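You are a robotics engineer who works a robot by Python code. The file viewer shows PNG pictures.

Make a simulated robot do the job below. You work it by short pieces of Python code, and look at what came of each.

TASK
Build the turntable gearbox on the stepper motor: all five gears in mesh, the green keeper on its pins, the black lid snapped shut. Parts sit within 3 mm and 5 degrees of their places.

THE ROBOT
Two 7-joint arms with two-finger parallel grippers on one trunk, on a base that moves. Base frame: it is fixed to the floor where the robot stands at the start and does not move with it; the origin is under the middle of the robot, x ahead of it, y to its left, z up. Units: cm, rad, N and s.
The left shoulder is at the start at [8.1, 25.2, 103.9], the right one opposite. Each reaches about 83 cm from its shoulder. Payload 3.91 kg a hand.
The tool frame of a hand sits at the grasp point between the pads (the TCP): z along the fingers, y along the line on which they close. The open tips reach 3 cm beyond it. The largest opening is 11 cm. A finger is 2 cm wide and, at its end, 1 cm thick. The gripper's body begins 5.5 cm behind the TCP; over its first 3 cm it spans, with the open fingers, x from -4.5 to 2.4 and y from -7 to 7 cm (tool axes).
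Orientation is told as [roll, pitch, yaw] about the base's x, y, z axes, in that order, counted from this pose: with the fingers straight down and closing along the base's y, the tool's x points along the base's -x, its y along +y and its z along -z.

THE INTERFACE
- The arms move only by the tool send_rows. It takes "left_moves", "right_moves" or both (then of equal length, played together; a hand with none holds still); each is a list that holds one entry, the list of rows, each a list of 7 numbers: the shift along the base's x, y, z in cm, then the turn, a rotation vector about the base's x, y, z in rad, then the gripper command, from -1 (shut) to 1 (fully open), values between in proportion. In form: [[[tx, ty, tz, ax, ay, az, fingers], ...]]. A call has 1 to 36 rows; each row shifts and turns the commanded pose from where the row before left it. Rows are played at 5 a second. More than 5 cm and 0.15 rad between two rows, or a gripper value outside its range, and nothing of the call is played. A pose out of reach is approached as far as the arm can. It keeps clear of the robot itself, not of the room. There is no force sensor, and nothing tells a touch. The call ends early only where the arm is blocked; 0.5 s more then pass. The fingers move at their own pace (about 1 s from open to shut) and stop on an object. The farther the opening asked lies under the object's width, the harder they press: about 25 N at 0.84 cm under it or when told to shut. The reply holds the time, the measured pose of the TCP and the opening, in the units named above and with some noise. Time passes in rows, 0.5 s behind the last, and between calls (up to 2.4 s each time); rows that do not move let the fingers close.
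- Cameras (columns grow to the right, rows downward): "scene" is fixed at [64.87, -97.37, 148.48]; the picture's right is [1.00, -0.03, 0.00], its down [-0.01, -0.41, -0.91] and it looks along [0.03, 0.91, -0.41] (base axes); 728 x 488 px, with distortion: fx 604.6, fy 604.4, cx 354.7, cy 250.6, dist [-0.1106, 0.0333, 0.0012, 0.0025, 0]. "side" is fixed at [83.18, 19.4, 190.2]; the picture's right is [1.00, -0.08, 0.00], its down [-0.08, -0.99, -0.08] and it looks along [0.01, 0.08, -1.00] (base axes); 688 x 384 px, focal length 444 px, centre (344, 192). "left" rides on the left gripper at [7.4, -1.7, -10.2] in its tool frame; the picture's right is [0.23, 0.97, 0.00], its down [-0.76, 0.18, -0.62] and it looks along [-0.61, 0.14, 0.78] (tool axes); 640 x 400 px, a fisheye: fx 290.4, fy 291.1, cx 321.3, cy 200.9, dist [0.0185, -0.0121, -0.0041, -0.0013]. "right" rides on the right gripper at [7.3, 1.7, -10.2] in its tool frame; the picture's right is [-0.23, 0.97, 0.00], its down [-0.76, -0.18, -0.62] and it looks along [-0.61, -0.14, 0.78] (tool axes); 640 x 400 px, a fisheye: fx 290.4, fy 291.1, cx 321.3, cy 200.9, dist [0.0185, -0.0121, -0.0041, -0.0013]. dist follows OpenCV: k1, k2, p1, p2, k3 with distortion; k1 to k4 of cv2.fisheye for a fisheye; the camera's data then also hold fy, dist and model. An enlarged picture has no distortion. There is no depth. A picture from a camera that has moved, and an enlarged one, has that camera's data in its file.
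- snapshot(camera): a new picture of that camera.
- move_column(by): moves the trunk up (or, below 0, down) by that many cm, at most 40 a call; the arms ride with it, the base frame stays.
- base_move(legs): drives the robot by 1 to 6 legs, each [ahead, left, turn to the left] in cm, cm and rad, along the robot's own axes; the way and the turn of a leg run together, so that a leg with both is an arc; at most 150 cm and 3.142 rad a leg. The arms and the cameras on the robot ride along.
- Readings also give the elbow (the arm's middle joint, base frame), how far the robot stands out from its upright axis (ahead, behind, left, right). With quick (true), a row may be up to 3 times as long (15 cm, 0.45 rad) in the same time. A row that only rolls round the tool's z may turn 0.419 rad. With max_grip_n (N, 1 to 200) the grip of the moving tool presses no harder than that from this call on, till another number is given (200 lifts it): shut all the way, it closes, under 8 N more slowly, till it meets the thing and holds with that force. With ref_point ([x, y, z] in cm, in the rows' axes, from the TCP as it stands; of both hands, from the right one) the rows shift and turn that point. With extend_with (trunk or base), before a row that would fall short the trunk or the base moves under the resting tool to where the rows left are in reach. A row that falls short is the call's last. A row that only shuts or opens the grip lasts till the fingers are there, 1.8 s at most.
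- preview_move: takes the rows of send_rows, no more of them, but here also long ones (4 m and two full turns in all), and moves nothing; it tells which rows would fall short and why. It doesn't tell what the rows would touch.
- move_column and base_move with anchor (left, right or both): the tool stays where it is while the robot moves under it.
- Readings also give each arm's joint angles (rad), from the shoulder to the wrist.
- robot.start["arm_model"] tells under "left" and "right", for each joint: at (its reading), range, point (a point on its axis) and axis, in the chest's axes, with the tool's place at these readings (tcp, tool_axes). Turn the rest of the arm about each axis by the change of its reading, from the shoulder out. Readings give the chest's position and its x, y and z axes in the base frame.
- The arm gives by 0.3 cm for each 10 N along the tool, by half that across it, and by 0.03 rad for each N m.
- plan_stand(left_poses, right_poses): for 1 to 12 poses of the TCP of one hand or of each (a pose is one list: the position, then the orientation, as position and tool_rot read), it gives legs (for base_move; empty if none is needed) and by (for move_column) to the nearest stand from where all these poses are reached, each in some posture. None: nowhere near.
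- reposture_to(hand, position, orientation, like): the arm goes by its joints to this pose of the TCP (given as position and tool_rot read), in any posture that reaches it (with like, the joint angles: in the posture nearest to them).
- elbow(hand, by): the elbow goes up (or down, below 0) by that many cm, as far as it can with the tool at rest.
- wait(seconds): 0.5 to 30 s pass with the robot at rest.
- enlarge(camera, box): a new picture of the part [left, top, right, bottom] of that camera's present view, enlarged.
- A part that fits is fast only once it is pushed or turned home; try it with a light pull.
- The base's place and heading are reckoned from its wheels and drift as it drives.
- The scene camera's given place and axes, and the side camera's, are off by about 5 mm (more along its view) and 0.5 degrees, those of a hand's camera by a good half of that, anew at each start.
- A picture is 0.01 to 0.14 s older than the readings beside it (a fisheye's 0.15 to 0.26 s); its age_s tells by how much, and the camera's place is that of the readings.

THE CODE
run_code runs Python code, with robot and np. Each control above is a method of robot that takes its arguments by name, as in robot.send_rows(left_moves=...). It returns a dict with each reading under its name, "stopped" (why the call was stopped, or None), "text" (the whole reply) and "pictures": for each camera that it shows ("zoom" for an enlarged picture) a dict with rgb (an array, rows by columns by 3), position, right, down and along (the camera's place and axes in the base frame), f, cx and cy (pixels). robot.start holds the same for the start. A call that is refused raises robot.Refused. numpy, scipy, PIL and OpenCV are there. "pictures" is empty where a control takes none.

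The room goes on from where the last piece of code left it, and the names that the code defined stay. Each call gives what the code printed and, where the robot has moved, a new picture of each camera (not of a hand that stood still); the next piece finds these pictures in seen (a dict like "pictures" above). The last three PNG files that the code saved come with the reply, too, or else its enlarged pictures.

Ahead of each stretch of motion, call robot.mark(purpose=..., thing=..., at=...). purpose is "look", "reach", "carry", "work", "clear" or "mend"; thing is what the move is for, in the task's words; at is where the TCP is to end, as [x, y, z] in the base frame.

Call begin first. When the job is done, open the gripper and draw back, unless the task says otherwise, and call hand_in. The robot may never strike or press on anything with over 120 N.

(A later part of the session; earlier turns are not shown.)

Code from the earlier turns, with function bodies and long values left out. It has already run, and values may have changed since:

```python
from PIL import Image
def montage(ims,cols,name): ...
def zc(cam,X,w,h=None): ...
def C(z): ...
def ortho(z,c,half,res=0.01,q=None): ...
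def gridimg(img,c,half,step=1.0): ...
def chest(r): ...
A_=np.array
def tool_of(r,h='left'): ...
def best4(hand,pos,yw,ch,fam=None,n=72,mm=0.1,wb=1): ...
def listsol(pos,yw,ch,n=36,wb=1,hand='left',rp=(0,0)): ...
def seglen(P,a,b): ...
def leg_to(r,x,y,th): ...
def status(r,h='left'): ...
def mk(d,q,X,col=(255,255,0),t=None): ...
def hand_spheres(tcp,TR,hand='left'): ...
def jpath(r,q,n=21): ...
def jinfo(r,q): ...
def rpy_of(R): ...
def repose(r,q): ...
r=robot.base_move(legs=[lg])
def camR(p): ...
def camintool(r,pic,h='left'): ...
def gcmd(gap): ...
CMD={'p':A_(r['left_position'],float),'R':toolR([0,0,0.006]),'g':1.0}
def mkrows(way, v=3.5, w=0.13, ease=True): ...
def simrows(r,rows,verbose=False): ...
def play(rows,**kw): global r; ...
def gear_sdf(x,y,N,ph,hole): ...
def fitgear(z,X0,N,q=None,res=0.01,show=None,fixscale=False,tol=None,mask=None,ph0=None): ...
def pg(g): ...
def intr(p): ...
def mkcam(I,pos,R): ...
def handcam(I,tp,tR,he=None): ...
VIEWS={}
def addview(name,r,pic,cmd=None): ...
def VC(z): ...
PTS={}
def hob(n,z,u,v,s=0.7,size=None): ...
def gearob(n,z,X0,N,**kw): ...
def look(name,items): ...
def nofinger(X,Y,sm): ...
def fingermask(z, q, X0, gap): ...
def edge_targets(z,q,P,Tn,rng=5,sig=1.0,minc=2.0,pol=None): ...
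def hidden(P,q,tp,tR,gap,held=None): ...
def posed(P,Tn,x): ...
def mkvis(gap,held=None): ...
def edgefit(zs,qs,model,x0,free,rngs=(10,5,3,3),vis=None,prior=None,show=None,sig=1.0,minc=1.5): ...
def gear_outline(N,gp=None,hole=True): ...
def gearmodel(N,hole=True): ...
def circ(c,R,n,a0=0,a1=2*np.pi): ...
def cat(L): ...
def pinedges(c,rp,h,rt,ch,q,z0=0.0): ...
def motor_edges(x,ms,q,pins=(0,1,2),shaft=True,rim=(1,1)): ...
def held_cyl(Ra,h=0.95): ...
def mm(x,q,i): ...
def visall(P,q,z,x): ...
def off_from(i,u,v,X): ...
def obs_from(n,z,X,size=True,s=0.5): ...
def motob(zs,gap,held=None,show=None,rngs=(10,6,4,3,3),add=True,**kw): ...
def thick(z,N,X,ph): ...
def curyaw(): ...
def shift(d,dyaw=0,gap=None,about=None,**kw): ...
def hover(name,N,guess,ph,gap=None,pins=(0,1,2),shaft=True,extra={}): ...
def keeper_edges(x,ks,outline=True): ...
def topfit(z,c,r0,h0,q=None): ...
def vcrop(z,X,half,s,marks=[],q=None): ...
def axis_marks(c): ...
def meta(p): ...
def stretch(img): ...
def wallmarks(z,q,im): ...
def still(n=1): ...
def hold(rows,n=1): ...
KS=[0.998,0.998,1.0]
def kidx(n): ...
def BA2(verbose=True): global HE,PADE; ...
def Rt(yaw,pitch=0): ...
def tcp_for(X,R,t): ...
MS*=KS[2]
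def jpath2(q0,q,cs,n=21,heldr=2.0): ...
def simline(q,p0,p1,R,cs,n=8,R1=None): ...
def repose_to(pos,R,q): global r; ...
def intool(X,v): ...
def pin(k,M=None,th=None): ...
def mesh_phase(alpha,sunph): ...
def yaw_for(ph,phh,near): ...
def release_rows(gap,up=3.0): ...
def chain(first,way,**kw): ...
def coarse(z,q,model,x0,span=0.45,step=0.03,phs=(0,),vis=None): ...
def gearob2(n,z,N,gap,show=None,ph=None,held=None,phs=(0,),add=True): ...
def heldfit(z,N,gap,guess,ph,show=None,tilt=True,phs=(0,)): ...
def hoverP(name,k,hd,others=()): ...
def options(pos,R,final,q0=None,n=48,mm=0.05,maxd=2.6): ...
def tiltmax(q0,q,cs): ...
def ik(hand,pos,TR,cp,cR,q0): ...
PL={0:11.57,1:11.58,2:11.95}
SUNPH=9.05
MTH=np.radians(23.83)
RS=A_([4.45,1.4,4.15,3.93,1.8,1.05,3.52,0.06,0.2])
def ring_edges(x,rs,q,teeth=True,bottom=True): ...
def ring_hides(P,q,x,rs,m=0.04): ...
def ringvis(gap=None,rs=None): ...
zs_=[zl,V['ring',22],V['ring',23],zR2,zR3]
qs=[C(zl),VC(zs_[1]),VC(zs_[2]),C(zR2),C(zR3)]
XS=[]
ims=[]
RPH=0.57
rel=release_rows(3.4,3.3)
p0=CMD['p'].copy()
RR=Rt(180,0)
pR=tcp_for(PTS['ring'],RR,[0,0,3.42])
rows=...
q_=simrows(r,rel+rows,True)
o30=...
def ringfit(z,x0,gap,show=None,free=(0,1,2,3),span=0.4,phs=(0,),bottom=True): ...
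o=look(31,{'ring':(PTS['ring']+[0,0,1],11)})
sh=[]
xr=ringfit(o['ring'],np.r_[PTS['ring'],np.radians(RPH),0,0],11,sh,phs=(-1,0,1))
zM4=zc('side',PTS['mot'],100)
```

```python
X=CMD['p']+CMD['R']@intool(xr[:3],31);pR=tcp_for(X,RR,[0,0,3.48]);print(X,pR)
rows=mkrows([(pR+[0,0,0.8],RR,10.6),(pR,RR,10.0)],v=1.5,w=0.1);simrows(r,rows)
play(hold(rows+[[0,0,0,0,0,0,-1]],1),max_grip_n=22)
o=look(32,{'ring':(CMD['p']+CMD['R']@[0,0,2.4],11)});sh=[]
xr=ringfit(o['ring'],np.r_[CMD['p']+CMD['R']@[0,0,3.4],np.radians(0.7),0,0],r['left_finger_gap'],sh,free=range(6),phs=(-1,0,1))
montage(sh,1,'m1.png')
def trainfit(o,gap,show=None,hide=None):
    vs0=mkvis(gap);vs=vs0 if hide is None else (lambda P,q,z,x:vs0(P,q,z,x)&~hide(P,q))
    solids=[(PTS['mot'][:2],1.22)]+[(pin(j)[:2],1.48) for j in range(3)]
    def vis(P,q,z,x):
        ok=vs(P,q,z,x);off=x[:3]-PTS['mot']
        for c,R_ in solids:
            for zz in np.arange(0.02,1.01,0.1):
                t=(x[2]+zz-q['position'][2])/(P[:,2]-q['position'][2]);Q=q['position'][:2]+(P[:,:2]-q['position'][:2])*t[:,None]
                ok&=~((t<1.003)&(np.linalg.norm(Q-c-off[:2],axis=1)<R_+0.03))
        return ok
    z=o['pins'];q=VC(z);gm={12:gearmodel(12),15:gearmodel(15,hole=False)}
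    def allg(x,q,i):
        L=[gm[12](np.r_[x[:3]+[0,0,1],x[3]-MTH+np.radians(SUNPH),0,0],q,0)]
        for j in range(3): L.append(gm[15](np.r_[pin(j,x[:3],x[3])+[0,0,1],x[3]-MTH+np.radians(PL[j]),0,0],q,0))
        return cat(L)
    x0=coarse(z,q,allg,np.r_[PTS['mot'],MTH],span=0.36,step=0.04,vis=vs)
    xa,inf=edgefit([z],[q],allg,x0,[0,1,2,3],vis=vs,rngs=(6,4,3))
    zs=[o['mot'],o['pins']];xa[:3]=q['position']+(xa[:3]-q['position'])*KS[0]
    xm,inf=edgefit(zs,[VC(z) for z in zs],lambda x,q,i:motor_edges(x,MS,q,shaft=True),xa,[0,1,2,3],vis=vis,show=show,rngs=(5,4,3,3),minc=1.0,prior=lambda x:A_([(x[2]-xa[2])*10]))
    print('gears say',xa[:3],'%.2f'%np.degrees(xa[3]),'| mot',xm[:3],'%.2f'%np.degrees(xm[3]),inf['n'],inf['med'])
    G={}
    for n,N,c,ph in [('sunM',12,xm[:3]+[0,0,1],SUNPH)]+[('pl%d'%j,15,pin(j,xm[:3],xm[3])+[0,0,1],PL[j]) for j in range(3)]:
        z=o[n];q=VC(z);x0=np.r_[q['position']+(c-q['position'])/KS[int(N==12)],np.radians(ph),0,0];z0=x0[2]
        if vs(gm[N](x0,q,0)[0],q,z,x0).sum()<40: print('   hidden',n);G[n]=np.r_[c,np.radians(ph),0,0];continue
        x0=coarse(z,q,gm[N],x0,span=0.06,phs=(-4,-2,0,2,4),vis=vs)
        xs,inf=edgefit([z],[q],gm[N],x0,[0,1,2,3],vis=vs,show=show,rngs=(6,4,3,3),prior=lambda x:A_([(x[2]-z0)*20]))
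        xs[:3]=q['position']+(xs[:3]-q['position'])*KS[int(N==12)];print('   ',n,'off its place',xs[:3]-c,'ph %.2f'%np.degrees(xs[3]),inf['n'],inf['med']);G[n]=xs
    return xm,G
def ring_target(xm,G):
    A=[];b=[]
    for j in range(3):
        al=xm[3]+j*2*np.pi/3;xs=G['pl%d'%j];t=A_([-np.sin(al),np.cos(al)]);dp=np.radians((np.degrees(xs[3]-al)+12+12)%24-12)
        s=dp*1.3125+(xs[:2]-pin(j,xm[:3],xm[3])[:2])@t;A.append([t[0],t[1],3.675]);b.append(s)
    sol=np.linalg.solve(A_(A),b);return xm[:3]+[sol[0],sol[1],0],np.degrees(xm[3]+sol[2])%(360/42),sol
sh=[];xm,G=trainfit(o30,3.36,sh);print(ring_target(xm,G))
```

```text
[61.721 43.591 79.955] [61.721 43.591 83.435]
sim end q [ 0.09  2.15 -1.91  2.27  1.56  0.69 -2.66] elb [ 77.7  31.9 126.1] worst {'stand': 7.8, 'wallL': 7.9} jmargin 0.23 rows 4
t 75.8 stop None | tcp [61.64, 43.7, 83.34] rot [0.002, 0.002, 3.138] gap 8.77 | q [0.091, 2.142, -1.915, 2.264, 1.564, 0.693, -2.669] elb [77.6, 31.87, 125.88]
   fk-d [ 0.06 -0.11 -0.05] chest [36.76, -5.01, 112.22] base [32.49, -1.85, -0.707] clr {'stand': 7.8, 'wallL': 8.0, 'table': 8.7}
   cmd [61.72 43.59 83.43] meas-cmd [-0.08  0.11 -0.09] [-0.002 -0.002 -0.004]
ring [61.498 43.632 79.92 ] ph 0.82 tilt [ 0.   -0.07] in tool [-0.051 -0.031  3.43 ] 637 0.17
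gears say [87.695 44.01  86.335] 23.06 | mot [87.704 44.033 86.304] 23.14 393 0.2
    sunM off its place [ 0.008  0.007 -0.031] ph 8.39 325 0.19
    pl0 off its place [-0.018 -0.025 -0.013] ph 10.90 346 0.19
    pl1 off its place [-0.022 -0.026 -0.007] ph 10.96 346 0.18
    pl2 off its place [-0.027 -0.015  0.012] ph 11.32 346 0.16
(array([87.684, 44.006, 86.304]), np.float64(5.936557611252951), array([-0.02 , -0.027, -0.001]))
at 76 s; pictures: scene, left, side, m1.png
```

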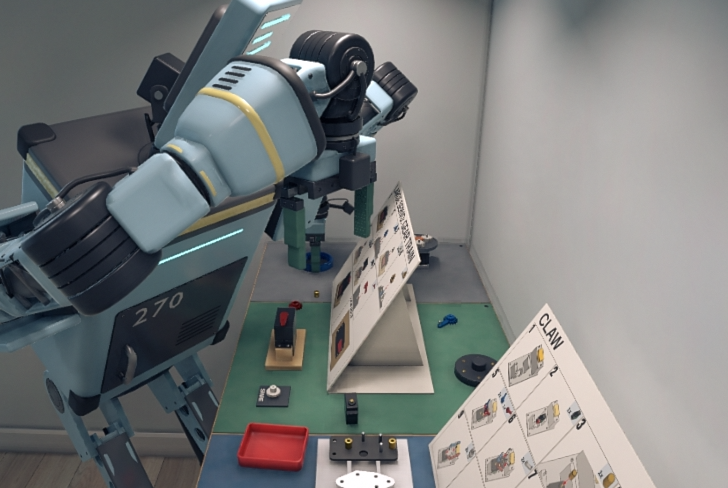

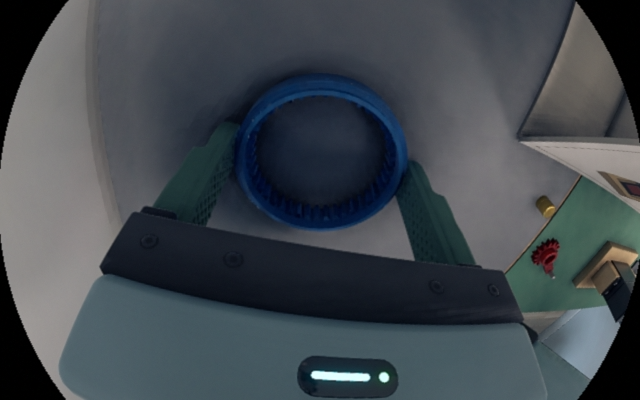

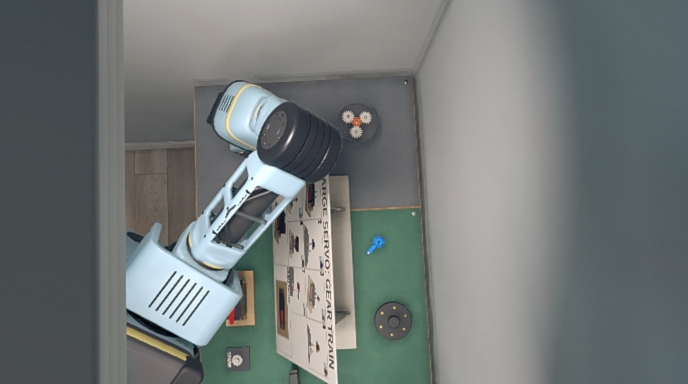

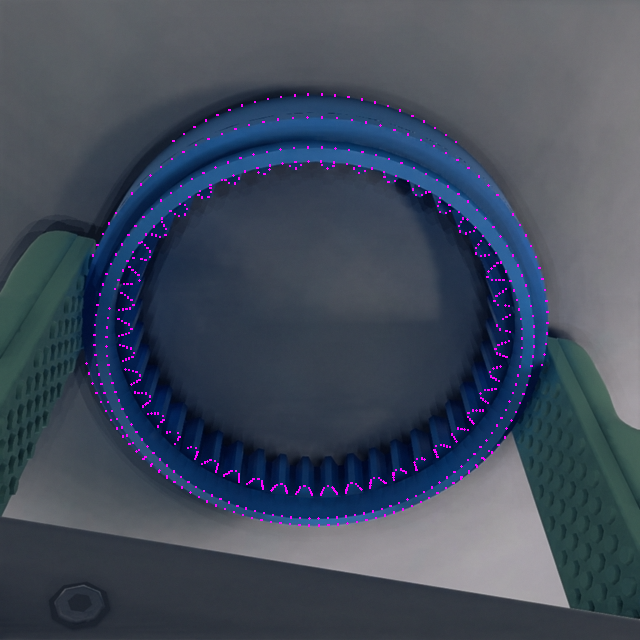

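```python
def sidefit(z):
    out=[]
    for c,N,ph in [(PTS['mot']+[0,0,1],12,SUNPH)]+[(pin(j)+[0,0,1],15,PL[j]) for j in range(3)]:
        q=C(z);x0=coarse(z,q,gearmodel(N),np.r_[c-[0,0,0.4],np.radians(ph),0,0],phs=(-3,-1.5,0,1.5,3))
        xx,inf=edgefit([z],[q],gearmodel(N),x0,[0,1,3],rngs=(4,3,2,2),sig=0.7);out.append((xx[:2].round(3).tolist(),round(np.degrees(xx[3]),2)))
    print(out)
sidefit(zM4)
MTH=xm[3];SUNPH=np.degrees(G['sunM'][3]);PL={j:np.degrees(G['pl%d'%j][3]) for j in range(3)};PTS['mot']=A_([87.75,43.94,86.2]);PTS['sunM']=PTS['mot']+[0,0,1]
tR_=intool(xr[:3],32);phh=(np.degrees(xr[3])-np.degrees(rpy_of(VIEWS[32]['R'])[2]))%(360/42);Xt,pht,_=ring_target(xm,G)
psi=168+((pht-phh-168+180/42)%(360/42)-180/42);RQ=Rt(psi,0);pH=tcp_for(PTS['mot']+[-0.02,-0.03,1.5],RQ,tR_);print(phh,psi,pH)
rows=mkrows([(pR+[0.8,0,4.5],RR,None),([70,44,92.2],Rt(176,0),None),([80,44,93.4],Rt(171,0),None),(pH+[-0.6,0,2.0],RQ,None),(pH,RQ,None)],v=2.8,w=0.14);q_=simrows(r,rows,True)
```

```text
[([87.879, 43.937], np.float64(8.28)), ([90.036, 44.837], np.float64(10.79)), ([85.947, 45.335], np.float64(10.93)), ([87.549, 41.561], np.float64(11.22))]
0.9989339364088554 167.79476653198694 [87.773 43.869 91.13 ]
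    [61.9 43.6 84.6] [ 0.07  2.18 -1.92  2.28  1.52  0.7  -2.62] [ 78.  31. 127.] {}
    [62.4 43.6 87.1] [ 0.04  2.25 -1.94  2.29  1.42  0.74 -2.54] [ 78.  29. 128.] {}
    [64.  43.7 88.8] [-0.    2.31 -1.91  2.28  1.34  0.76 -2.44] [ 78.  27. 130.] {}
    [66.2 43.8 90. ] [-0.05  2.37 -1.86  2.25  1.27  0.78 -2.34] [ 79.  25. 130.] {}
    [68.4 43.9 91.3] [-0.09  2.42 -1.82  2.22  1.21  0.81 -2.25] [ 79.  24. 131.] {}
    [70.8 44.  92.3] [-0.13  2.45 -1.78  2.18  1.16  0.84 -2.16] [ 80.  22. 131.] {'stand': 5.9}
    [73.3 44.  92.6] [-0.17  2.48 -1.73  2.13  1.14  0.86 -2.08] [ 80.  21. 131.] {'stand': 4.8, 'supp': 5.3}
    [75.9 44.  92.9] [-0.2   2.5  -1.68  2.08  1.11  0.88 -2.01] [ 81.  20. 130.] {'stand': 4.0, 'supp': 4.5}
    [78.4 44.  93.2] [-0.23  2.51 -1.64  2.02  1.08  0.91 -1.94] [ 81.  19. 130.] {'stand': 3.8, 'supp': 4.3}
    [80.9 44.  93.4] [-0.26  2.52 -1.59  1.96  1.06  0.93 -1.88] [ 82.  18. 130.] {'stand': 3.9, 'supp': 5.0}
    [83.5 43.9 93.3] [-0.29  2.52 -1.55  1.89  1.05  0.95 -1.81] [ 82.  18. 129.] {'stand': 4.4}
    [86.1 43.9 93.2] [-0.33  2.51 -1.51  1.81  1.03  0.98 -1.75] [ 83.  18. 128.] {'stand': 5.4}
    [87.4 43.9 92.2] [-0.35  2.49 -1.47  1.77  1.04  0.97 -1.73] [ 83.  18. 127.] {'stand': 5.2}
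    [87.8 43.9 91.1] [-0.36  2.48 -1.44  1.76  1.04  0.95 -1.72] [ 84.  18. 127.] {'stand': 4.7}
sim end q [-0.36  2.48 -1.44  1.76  1.04  0.95 -1.72] elb [ 83.6  18.2 126.8] worst {'stand': 3.8, 'supp': 4.3, 'wallL': 7.0, 'wallB': 6.7} jmargin 0.05 rows 14
at 76 s; pictures: none, as the robot has not moved
```

```python
rows=mkrows([(pR+[0.8,0.2,4.5],RR,None),([70,45,92.2],Rt(176,0),None),([80,45,93.4],Rt(171,0),None),(pH+[-0.6,0.1,2.0],RQ,None),(pH,RQ,None)],v=2.8,w=0.14);q_=simrows(r,rows)
robot.mark(purpose='carry',thing='blue ring gear',at=[float(a) for a in pH-[0,0,1.5]])
play(hold(rows,2))
def hoverR(name):
    global tR_,phh
    gap=r['left_finger_gap']
    o=look(name,dict({'ring':(CMD['p']+CMD['R']@[0,0,2.4],11),'mot':(PTS['mot'],11.5),'pins':(PTS['mot']+[0,0,1],8),'sunM':(PTS['sunM'],4)},**{'pl%d'%j:(pin(j)+[0,0,1],4.2) for j in range(3)}));sh=[]
    Vw=VIEWS[name];yw=np.degrees(rpy_of(Vw['R'])[2])
    xr=ringfit(o['ring'],np.r_[Vw['p']+Vw['R']@tR_,np.radians(yw+phh),0,0],gap,sh,free=range(6),span=0.16,phs=(-1,0,1))
    tR_=intool(xr[:3],name);phh=(np.degrees(xr[3])-yw)%(360/42)
    rs2=RS.copy();rs2[3]=3.5
    def hide(P,q):
        c=q['position']-xr[:3];Q=P-xr[:3];hid=np.zeros(len(P),bool)
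        for zz in np.linspace(0.0,RS[4],40):
            t=(zz-c[2])/(Q[:,2]-c[2]);rr=np.linalg.norm(c[:2]+(Q[:,:2]-c[:2])*t[:,None],axis=1)
            hid|=(zz>Q[:,2]-0.03)&(rr>(3.5 if zz<1.12 else 3.85))&(rr<(4.52 if zz<1.42 else 4.18))
        return hid
    xm,G=trainfit(o,gap,sh,hide);Xt,pht,sol=ring_target(xm,G)
    e=xr[:3]-Xt;dph=(pht-np.degrees(xr[3])+180/42)%(360/42)-180/42
    print('ring bottom - target',e,'vs tray centre',xr[:3]-xm[:3],'turn needed %.2f'%dph,'tilt',np.degrees(xr[4:6]).round(2))
    montage([s.resize((480,480)) for s in sh[:6]],3,'m1.png');return xr,xm,G,e,dph,o
xr,xm,G,e,dph,o=hoverR(33)
```

```text
sim end q [-0.36  2.48 -1.44  1.76  1.04  0.95 -1.72] elb [ 83.6  18.2 126.8] worst {'stand': 4.7, 'supp': 5.3, 'wallL': 6.1, 'wallB': 6.7} jmargin 0.06 rows 14
t 79.1 stop None | tcp [87.76, 44.04, 90.77] rot [0.0, 0.005, 2.924] gap 8.77 | q [-0.361, 2.471, -1.44, 1.759, 1.049, 0.944, -1.728] elb [83.5, 18.37, 126.77]
   fk-d [ 0.05 -0.07  0.14] chest [36.76, -5.01, 112.21] base [32.48, -1.85, -0.707] clr {'stand': 4.6, 'supp': 8.4, 'wallL': 7.0, 'wallB': 6.7}
   cmd [87.77 43.87 91.13] meas-cmd [-0.01  0.17 -0.36] [-0.001 -0.005 -0.005]
ring [87.636 44.052 87.469] ph 5.75 tilt [ 0.05 -0.18] in tool [-0.044 -0.028  3.431] 648 0.13
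gears say [87.741 43.9   86.064] 23.17 | mot [87.748 43.923 86.041] 23.23 307 0.22
    sunM off its place [ 0.005  0.    -0.017] ph 8.47 325 0.18
    pl0 off its place [-0.015 -0.034  0.011] ph 10.97 209 0.19
    pl1 off its place [-0.023 -0.029 -0.008] ph 11.05 346 0.18
    pl2 off its place [-0.031 -0.019 -0.001] ph 11.41 280 0.17
ring bottom - target [-0.09   0.164  1.428] vs tray centre [-0.111  0.129  1.428] turn needed 0.22 tilt [ 0.05 -0.18]
at 79 s; pictures: scene, left, side, m1.png
```

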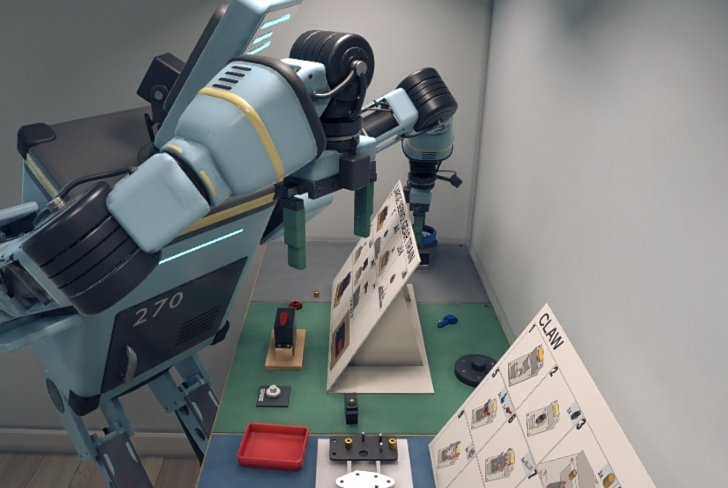

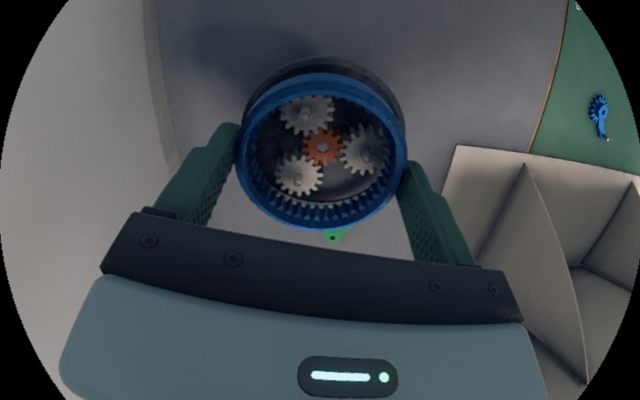

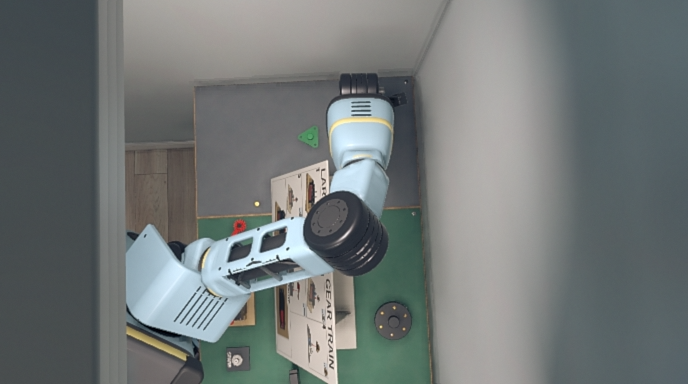

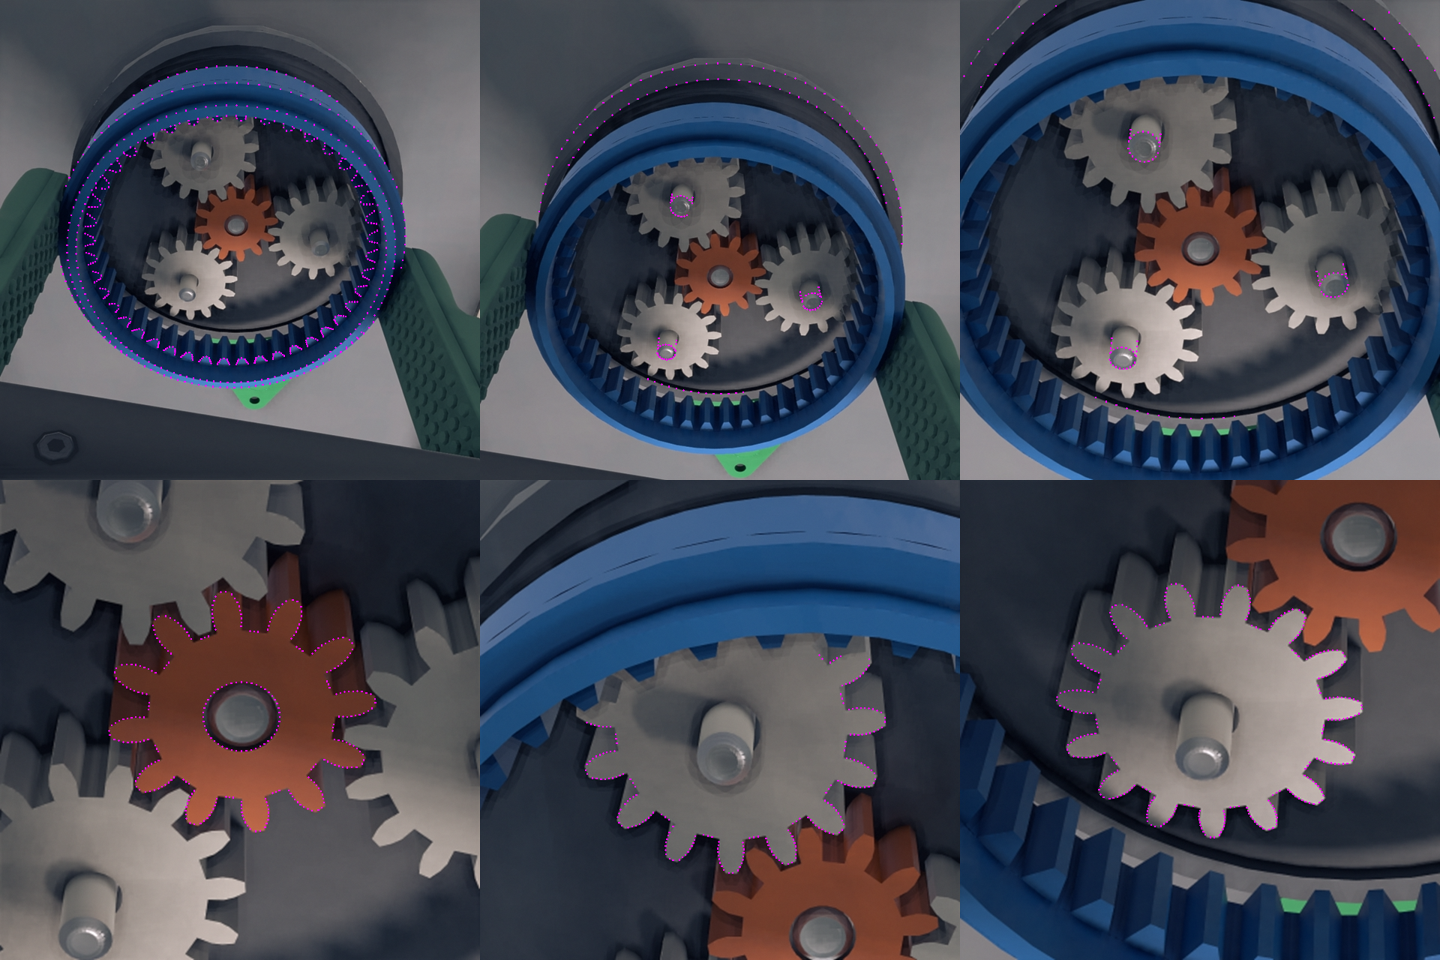

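```python
g=CMD['g']
play(hold([[-e[0]-0.01,-e[1],-0.25,0,0,np.radians(dph),g]],2))
xr,xm,G,e,dph,o=hoverR(34)
```

```text
t 79.8 stop None | tcp [87.78, 43.78, 90.8] rot [-0.004, 0.006, 2.935] gap 8.77 | q [-0.363, 2.475, -1.433, 1.766, 1.054, 0.937, -1.721] elb [83.53, 18.07, 126.46]
   fk-d [ 0.07 -0.06 -0.05] chest [36.76, -5.01, 112.21] base [32.49, -1.85, -0.707] clr {'stand': 4.4, 'supp': 8.3, 'wallL': 7.2, 'wallB': 6.7}
   cmd [87.85 43.71 90.88] meas-cmd [-0.07  0.07 -0.08] [ 0.003 -0.007  0.003]
ring [87.61  43.83  87.383] ph 6.27 tilt [ 0.13 -0.28] in tool [-0.045 -0.03   3.428] 651 0.13
gears say [87.687 43.906 86.13 ] 23.13 | mot [87.699 43.927 86.122] 23.23 282 0.22
    sunM off its place [ 0.004  0.001 -0.024] ph 8.46 324 0.18
    pl0 off its place [-0.017 -0.034  0.003] ph 10.96 211 0.16
    pl1 off its place [-0.026 -0.027 -0.016] ph 11.04 330 0.17
    pl2 off its place [-0.04  -0.019 -0.026] ph 11.39 320 0.19
ring bottom - target [-0.061 -0.063  1.26 ] vs tray centre [-0.089 -0.097  1.26 ] turn needed -0.34 tilt [ 0.13 -0.28]
at 80 s; pictures: scene, side, m1.png
```

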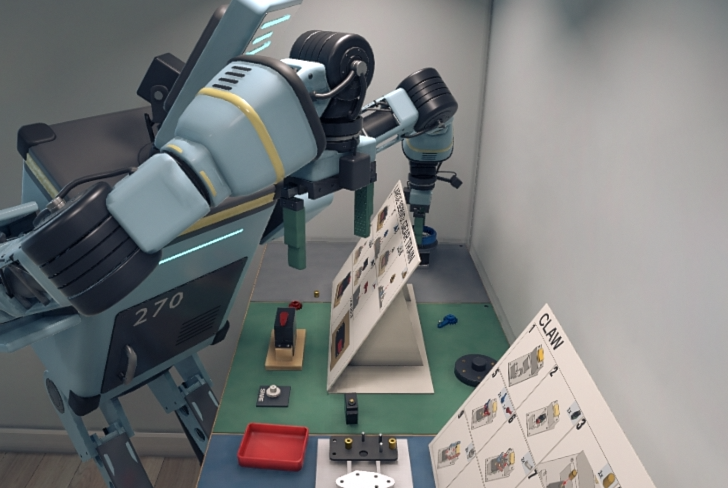

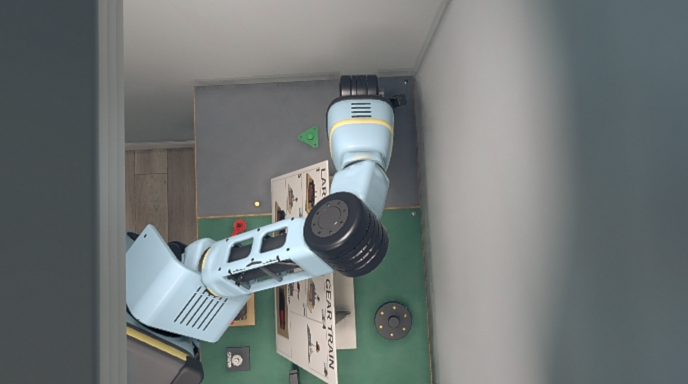

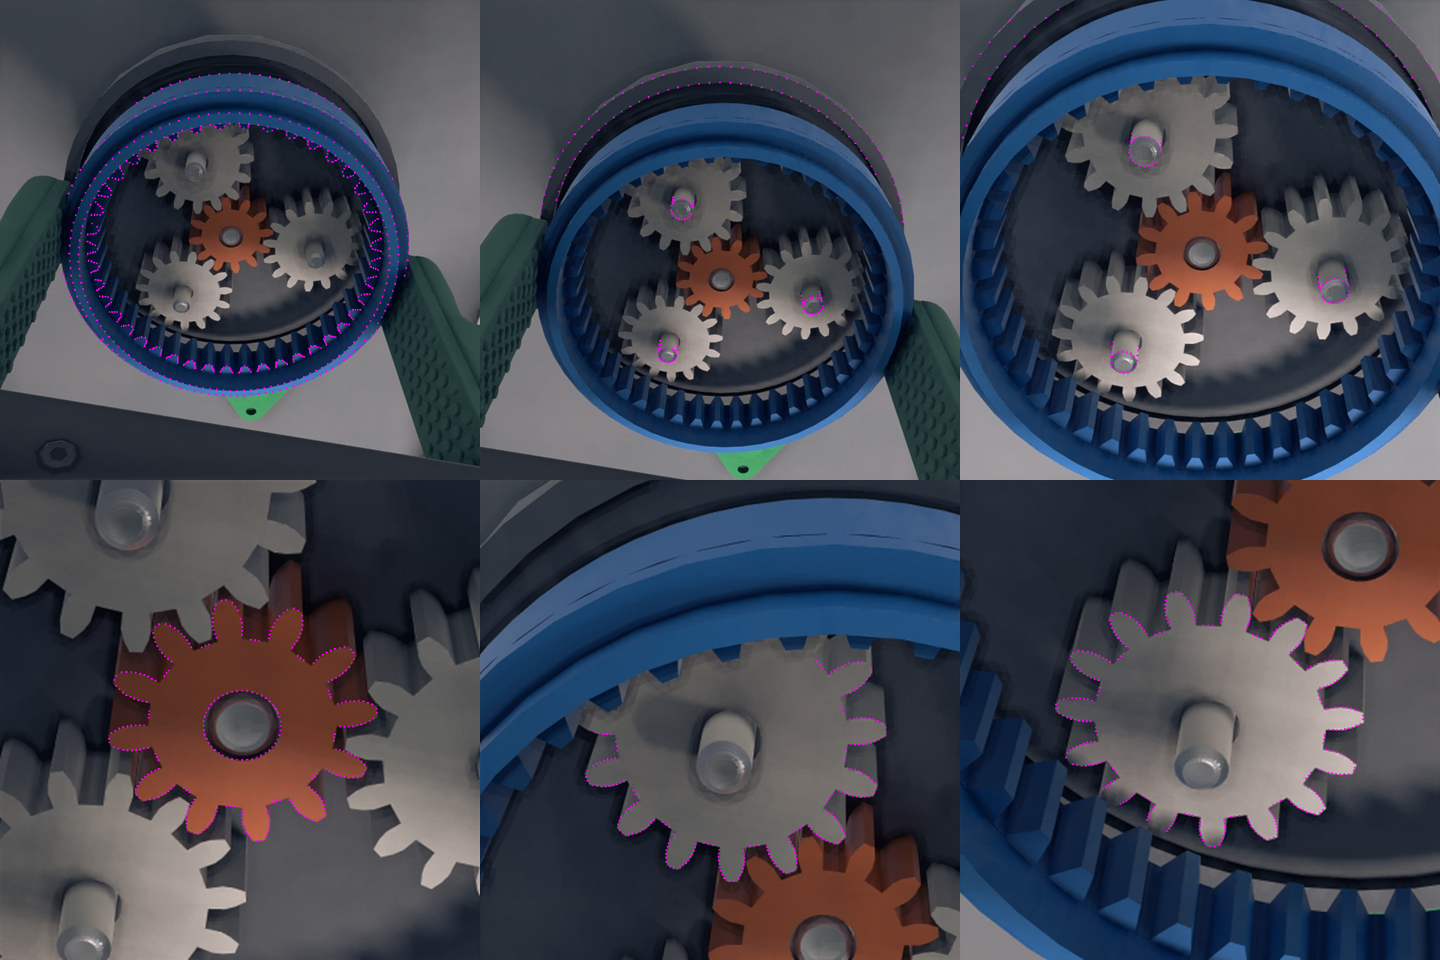

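```python
def mism(e,dph): return [round(float(e[:2]@[-np.sin(a),np.cos(a)]-3.675*np.radians(dph)),3) for a in xm[3]+np.arange(3)*2*np.pi/3]
print(mism(e,dph))
play(hold([[0.045,0.045,-0.13,0,0,np.radians(-0.15),g]],2))
xr,xm,G,e,dph,o=hoverR(35);print(mism(e,dph))
```

```text
[-0.012, 0.109, -0.031]
t 80.5 stop None | tcp [87.86, 43.78, 90.78] rot [-0.004, 0.006, 2.935] gap 8.77 | q [-0.363, 2.471, -1.431, 1.765, 1.054, 0.935, -1.721] elb [83.67, 18.52, 126.64]
   fk-d [-0.06 -0.02 -0.17] chest [36.76, -5.01, 112.21] base [32.49, -1.85, -0.707] clr {'stand': 4.4, 'supp': 8.2, 'wallL': 7.1, 'wallB': 6.7}
   cmd [87.9  43.75 90.75] meas-cmd [-0.04  0.03  0.03] [ 0.003 -0.007  0.005]
ring [87.667 43.849 87.287] ph 6.30 tilt [ 0.1  -0.23] in tool [-0.045 -0.029  3.429] 649 0.13
gears say [87.753 43.918 86.162] 23.20 | mot [87.762 43.941 86.15 ] 23.29 276 0.23
    sunM off its place [ 0.004  0.001 -0.025] ph 8.51 324 0.16
    pl0 off its place [-0.022 -0.031 -0.017] ph 11.01 215 0.17
    pl1 off its place [-0.025 -0.028 -0.016] ph 11.10 315 0.17
    pl2 off its place [-0.037 -0.019 -0.018] ph 11.45 313 0.18
ring bottom - target [-0.068 -0.061  1.137] vs tray centre [-0.095 -0.092  1.137] turn needed -0.27 tilt [ 0.1  -0.23]
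[-0.012, 0.107, -0.043]
at 81 s; pictures: scene, side, m1.png
```

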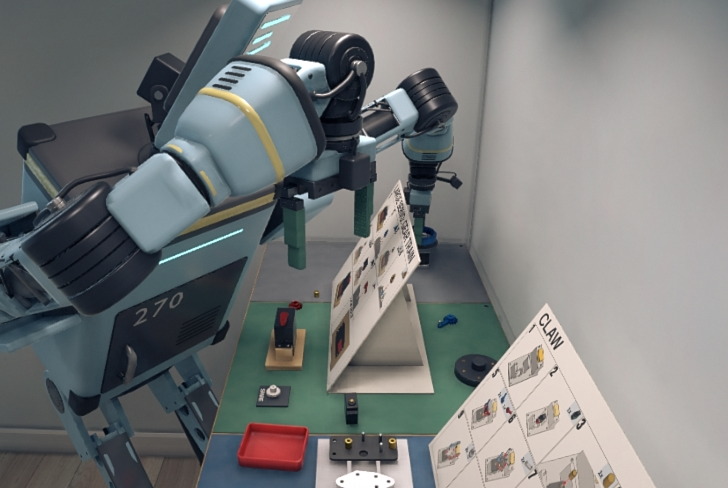

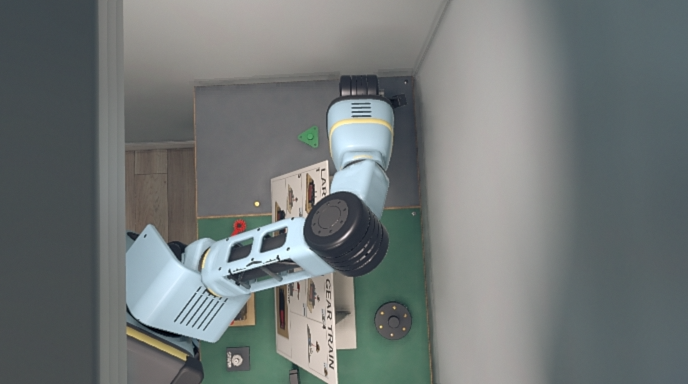

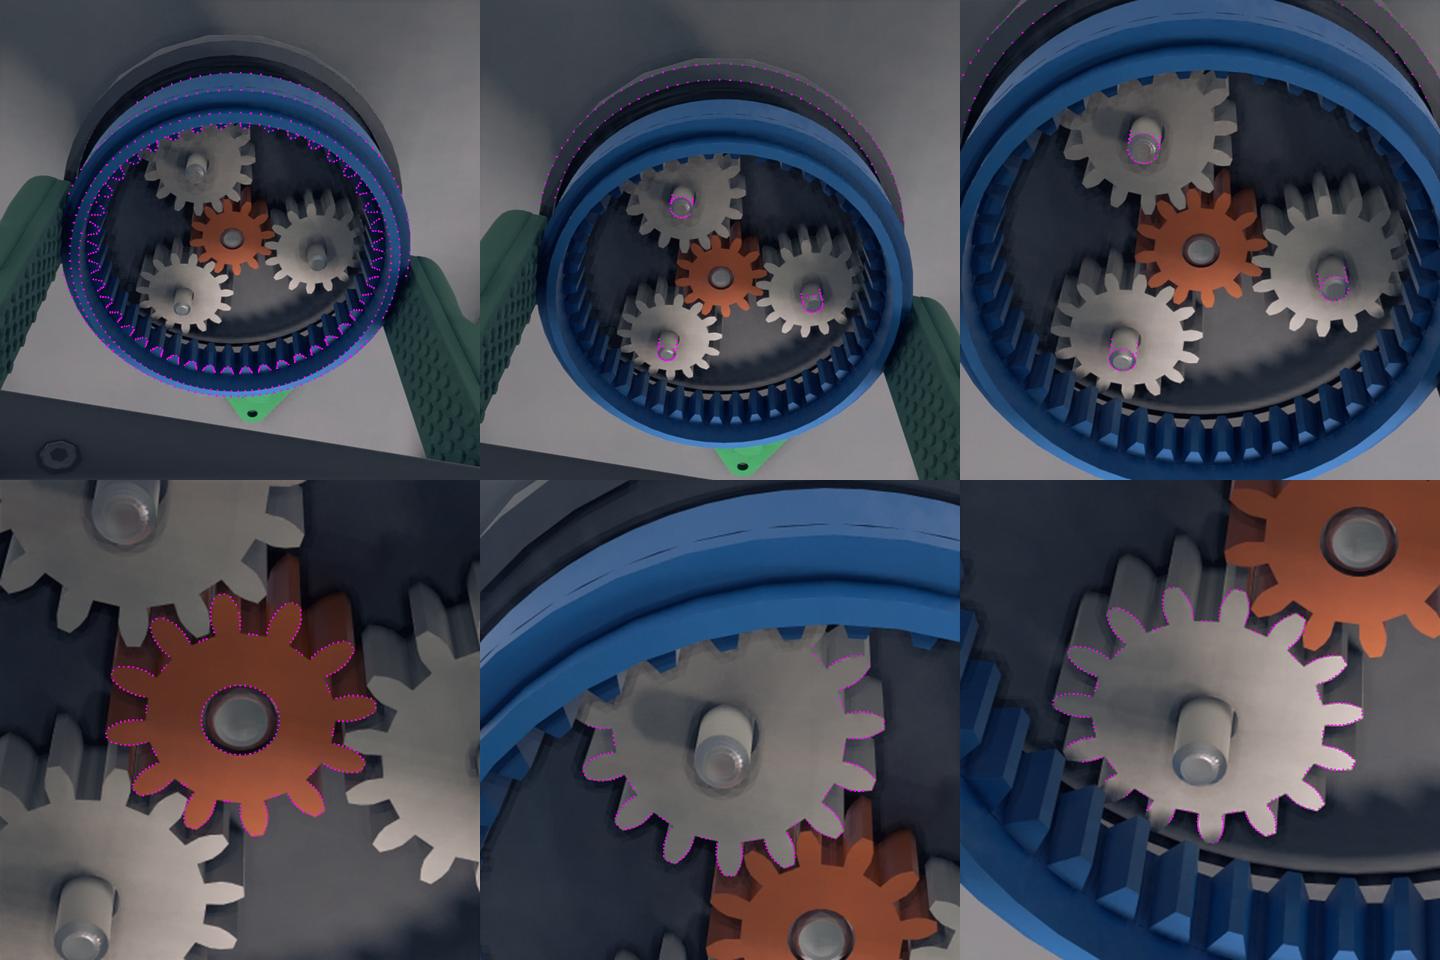

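```python
play(hold([[0.055,0.055,0,0,0,np.radians(-0.2),g]],2))
xr,xm,G,e,dph,o=hoverR(36);print(mism(e,dph))
```

```text
t 81.2 stop None | tcp [88.03, 43.88, 90.7] rot [0.001, -0.005, 2.926] gap 8.77 | q [-0.372, 2.47, -1.426, 1.751, 1.042, 0.942, -1.714] elb [83.52, 18.39, 126.66]
   fk-d [ 0.02 -0.09 -0.09] chest [36.76, -5.02, 112.21] base [32.49, -1.85, -0.707] clr {'stand': 4.5, 'supp': 8.4, 'wallL': 7.1, 'wallB': 6.4}
   cmd [87.95 43.81 90.75] meas-cmd [ 0.08  0.07 -0.05] [ 0.     0.005 -0.   ]
ring [87.805 43.859 87.285] ph 5.78 tilt [0.1  0.31] in tool [-0.044 -0.03   3.429] 644 0.13
gears say [87.785 43.849 86.185] 23.16 | mot [87.794 43.872 86.173] 23.27 268 0.2
    sunM off its place [ 0.003  0.002 -0.029] ph 8.49 324 0.17
    pl0 off its place [-0.023 -0.03  -0.02 ] ph 10.99 228 0.16
    pl1 off its place [-0.025 -0.027 -0.019] ph 11.08 303 0.16
    pl2 off its place [-0.045 -0.018 -0.038] ph 11.42 295 0.17
ring bottom - target [0.044 0.016 1.112] vs tray centre [ 0.012 -0.013  1.112] turn needed 0.18 tilt [0.1  0.31]
[-0.014, -0.051, 0.03]
at 81 s; pictures: scene, side, m1.png
```

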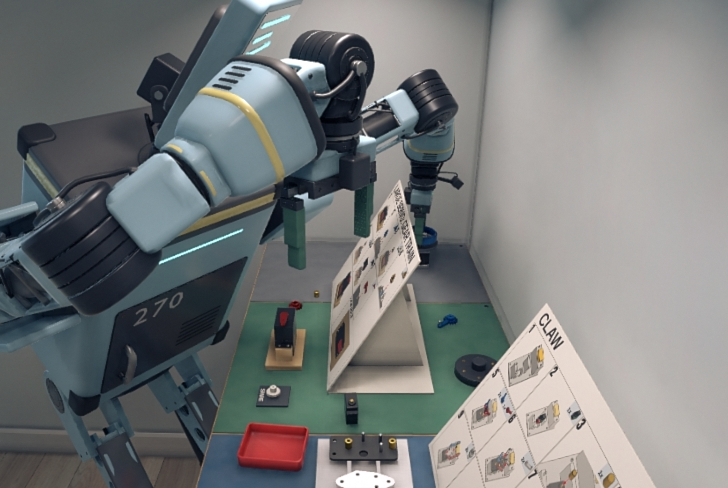

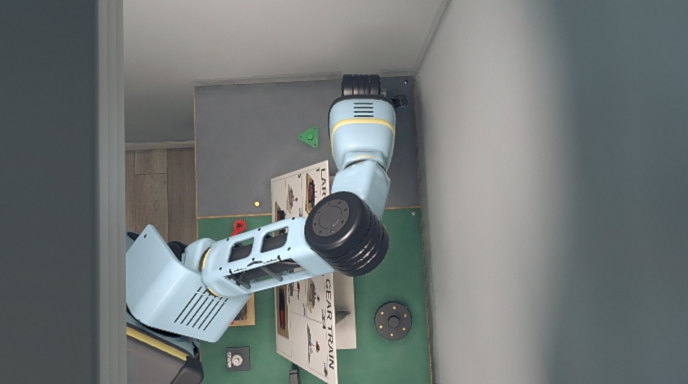

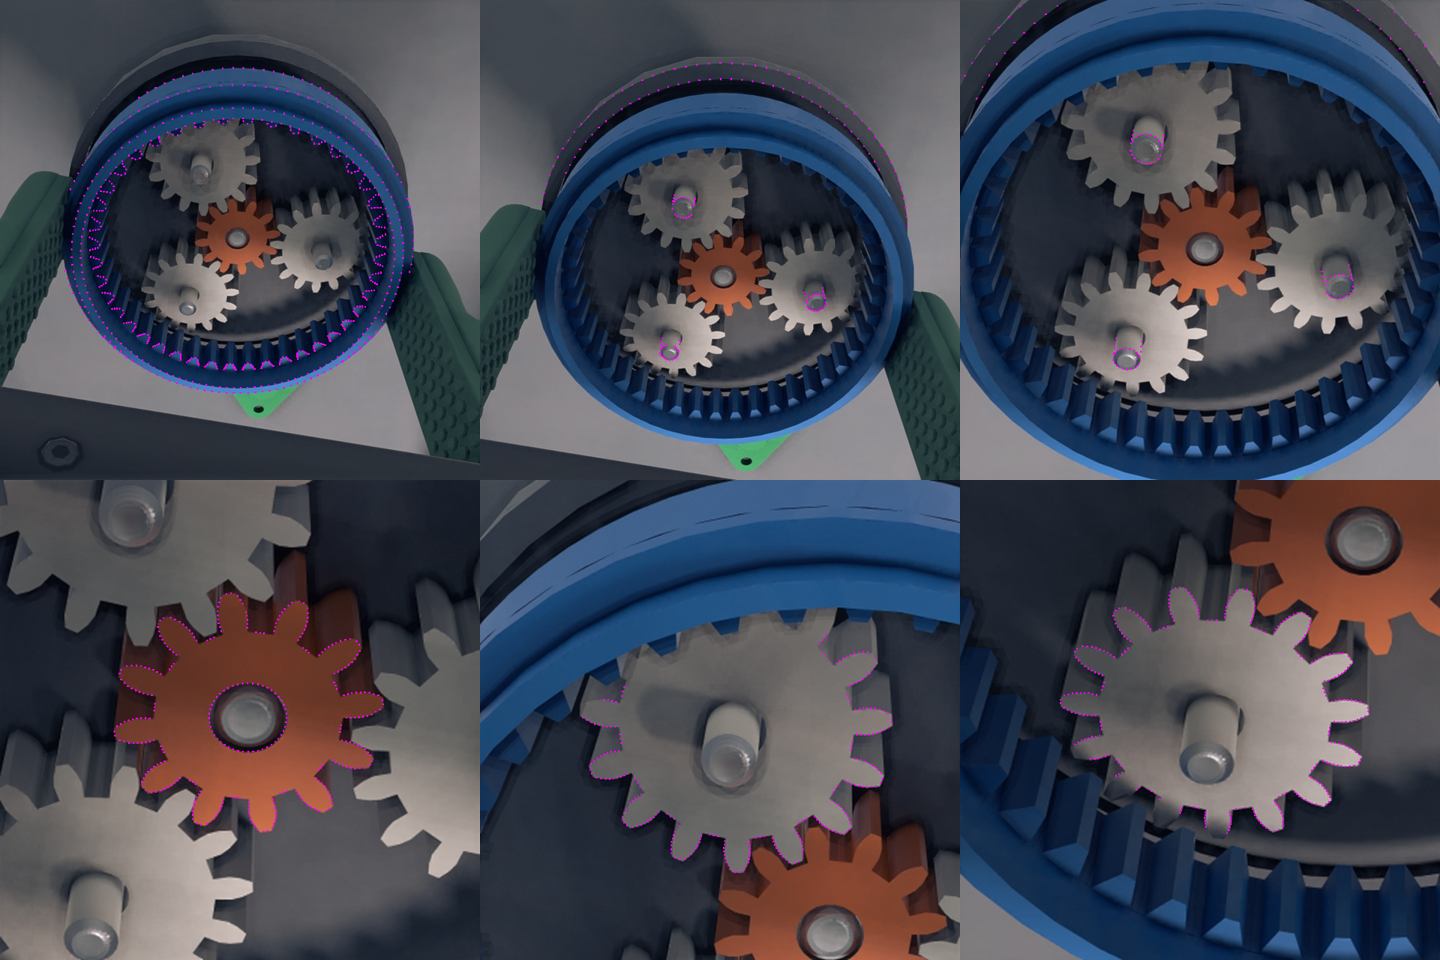

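```python
play(hold([[-0.02,-0.005,-0.15,0,0,0.001,g],[0,0,-0.25,0,0,0,g]],2))
xr,xm,G,e,dph,o=hoverR(37);print(mism(e,dph))
```

```text
t 82.1 stop None | tcp [88.03, 43.9, 90.22] rot [0.002, -0.003, 2.926] gap 8.77 | q [-0.374, 2.463, -1.415, 1.749, 1.045, 0.932, -1.716] elb [83.71, 18.65, 126.45]
   fk-d [ 0.08 -0.13 -0.06] chest [36.76, -5.01, 112.21] base [32.49, -1.85, -0.707] clr {'stand': 4.3, 'supp': 8.3, 'wallL': 7.1, 'wallB': 6.3}
   cmd [87.93 43.8  90.35] meas-cmd [ 0.1   0.1  -0.13] [-0.001  0.003 -0.001]
ring [87.863 43.864 86.798] ph 5.74 tilt [0.02 0.28] in tool [-0.044 -0.029  3.429] 639 0.13
gears say [87.708 43.875 86.018] 23.09 | mot [87.763 43.886 86.127] 23.23 237 0.2
    sunM off its place [ 0.003  0.    -0.024] ph 8.46 324 0.16
    pl0 off its place [-0.02  -0.033 -0.003] ph 10.97 263 0.16
    pl1 off its place [ 0.023 -0.009 -0.018] ph 9.87 270 0.16
    pl2 off its place [-0.007 -0.014 -0.013] ph 12.30 285 0.17
ring bottom - target [ 0.064 -0.023  0.671] vs tray centre [ 0.1   -0.022  0.671] turn needed 0.10 tilt [0.02 0.28]
[-0.053, -0.027, 0.06]
at 82 s; pictures: scene, left, side, m1.png
```

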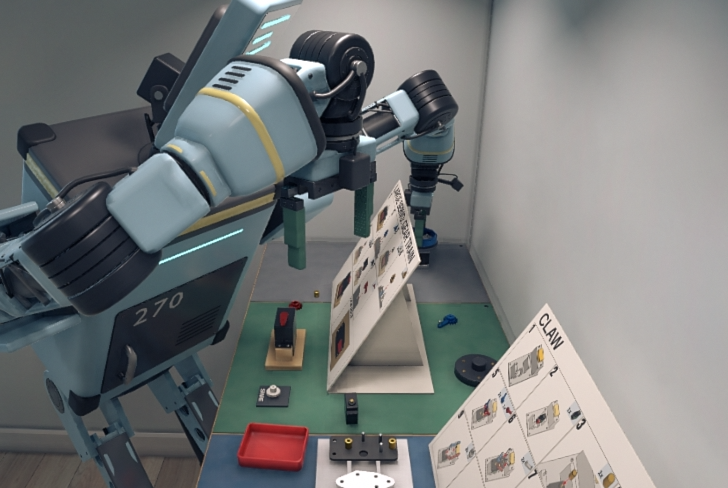

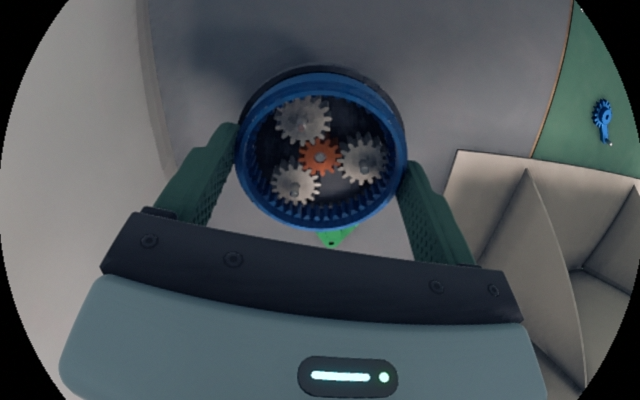

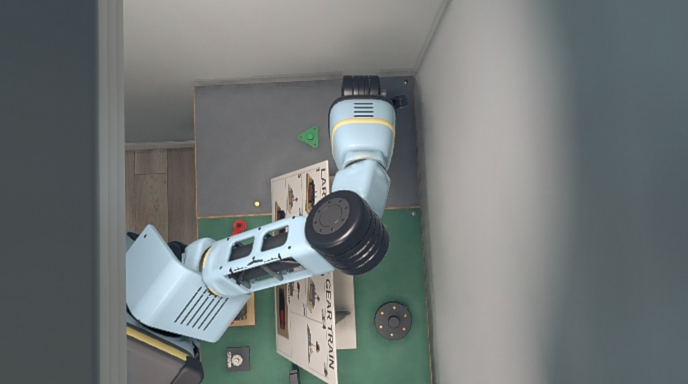

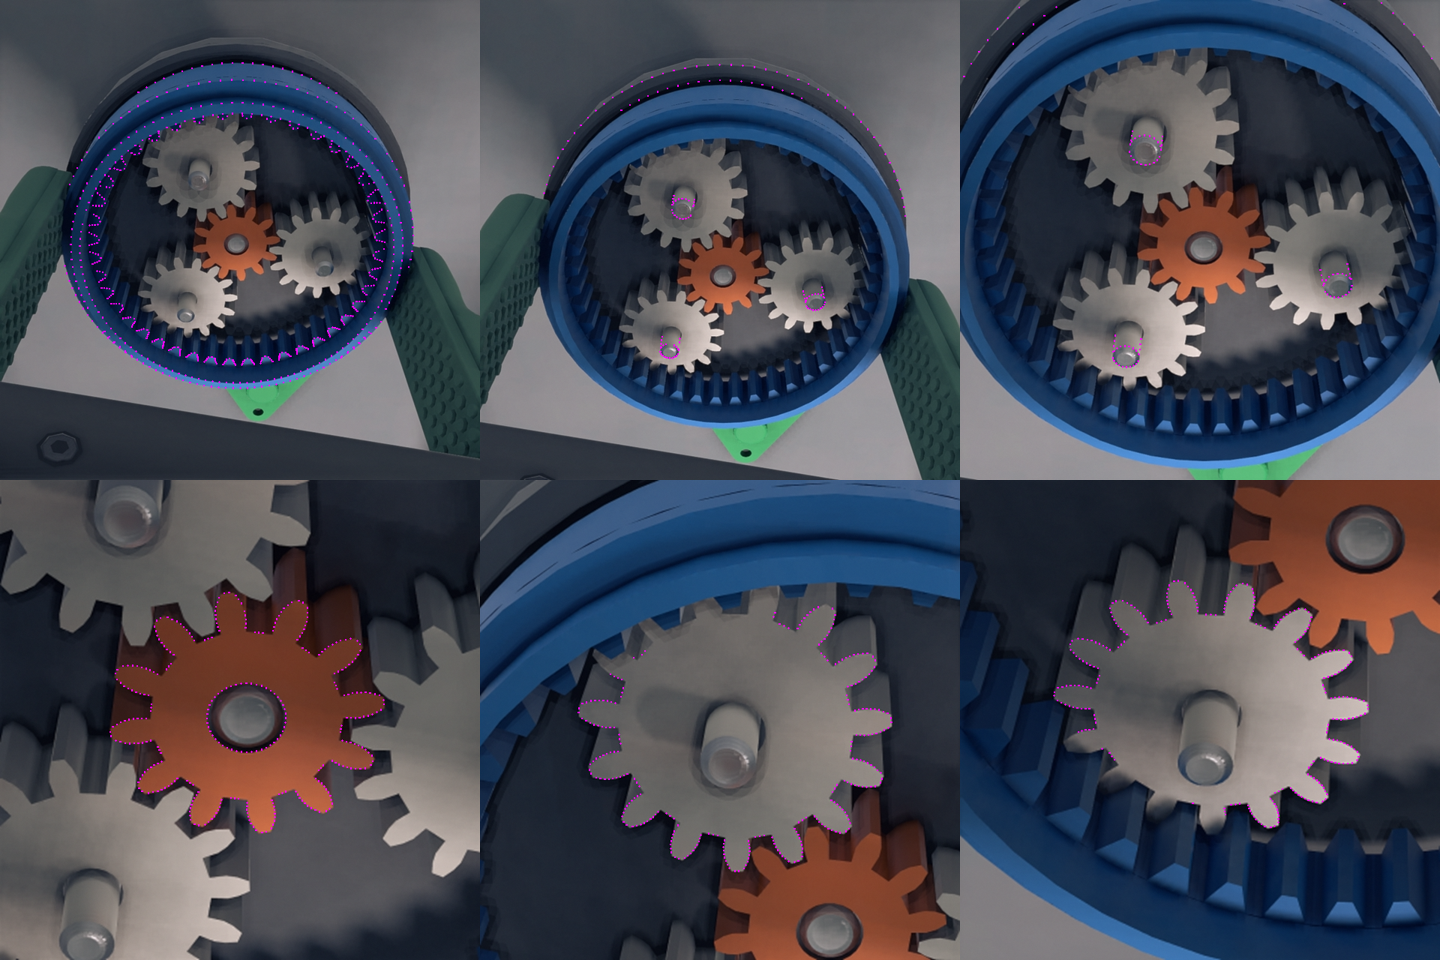

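```python
PL={j:np.degrees(G['pl%d'%j][3]) for j in range(3)}
play(hold([[-0.065,0.015,-0.17,0,0,0,g],[0,0,-0.17,0,0,0,g]],2))
xr,xm,G,e,dph,o=hoverR(38);print(mism(e,dph))
```

```text
t 83.0 stop None | tcp [87.9, 43.88, 89.95] rot [0.001, -0.003, 2.926] gap 8.77 | q [-0.372, 2.459, -1.414, 1.752, 1.047, 0.925, -1.719] elb [83.48, 18.81, 126.29]
   fk-d [ 0.06 -0.03  0.04] chest [36.76, -5.01, 112.21] base [32.49, -1.85, -0.707] clr {'stand': 4.2, 'supp': 8.2, 'wallL': 7.1, 'wallB': 6.5}
   cmd [87.87 43.82 90.01] meas-cmd [ 0.03  0.06 -0.06] [-0.     0.003 -0.001]
ring [87.712 43.849 86.581] ph 5.75 tilt [0.09 0.23] in tool [-0.045 -0.028  3.431] 641 0.12
gears say [87.713 43.853 86.11 ] 22.86 | mot [87.731 43.866 86.148] 23.24 273 0.21
    sunM off its place [ 0.004  0.    -0.023] ph 8.46 325 0.18
    pl0 off its place [-0.024 -0.029 -0.024] ph 10.96 256 0.16
    pl1 off its place [ 0.014 -0.013 -0.023] ph 9.91 290 0.15
    pl2 off its place [-0.033 -0.009 -0.037] ph 11.86 285 0.17
ring bottom - target [-0.025 -0.02   0.434] vs tray centre [-0.02  -0.017  0.434] turn needed -0.02 tilt [0.09 0.23]
[-0.007, 0.032, -0.022]
at 83 s; pictures: scene, side, m1.png
```

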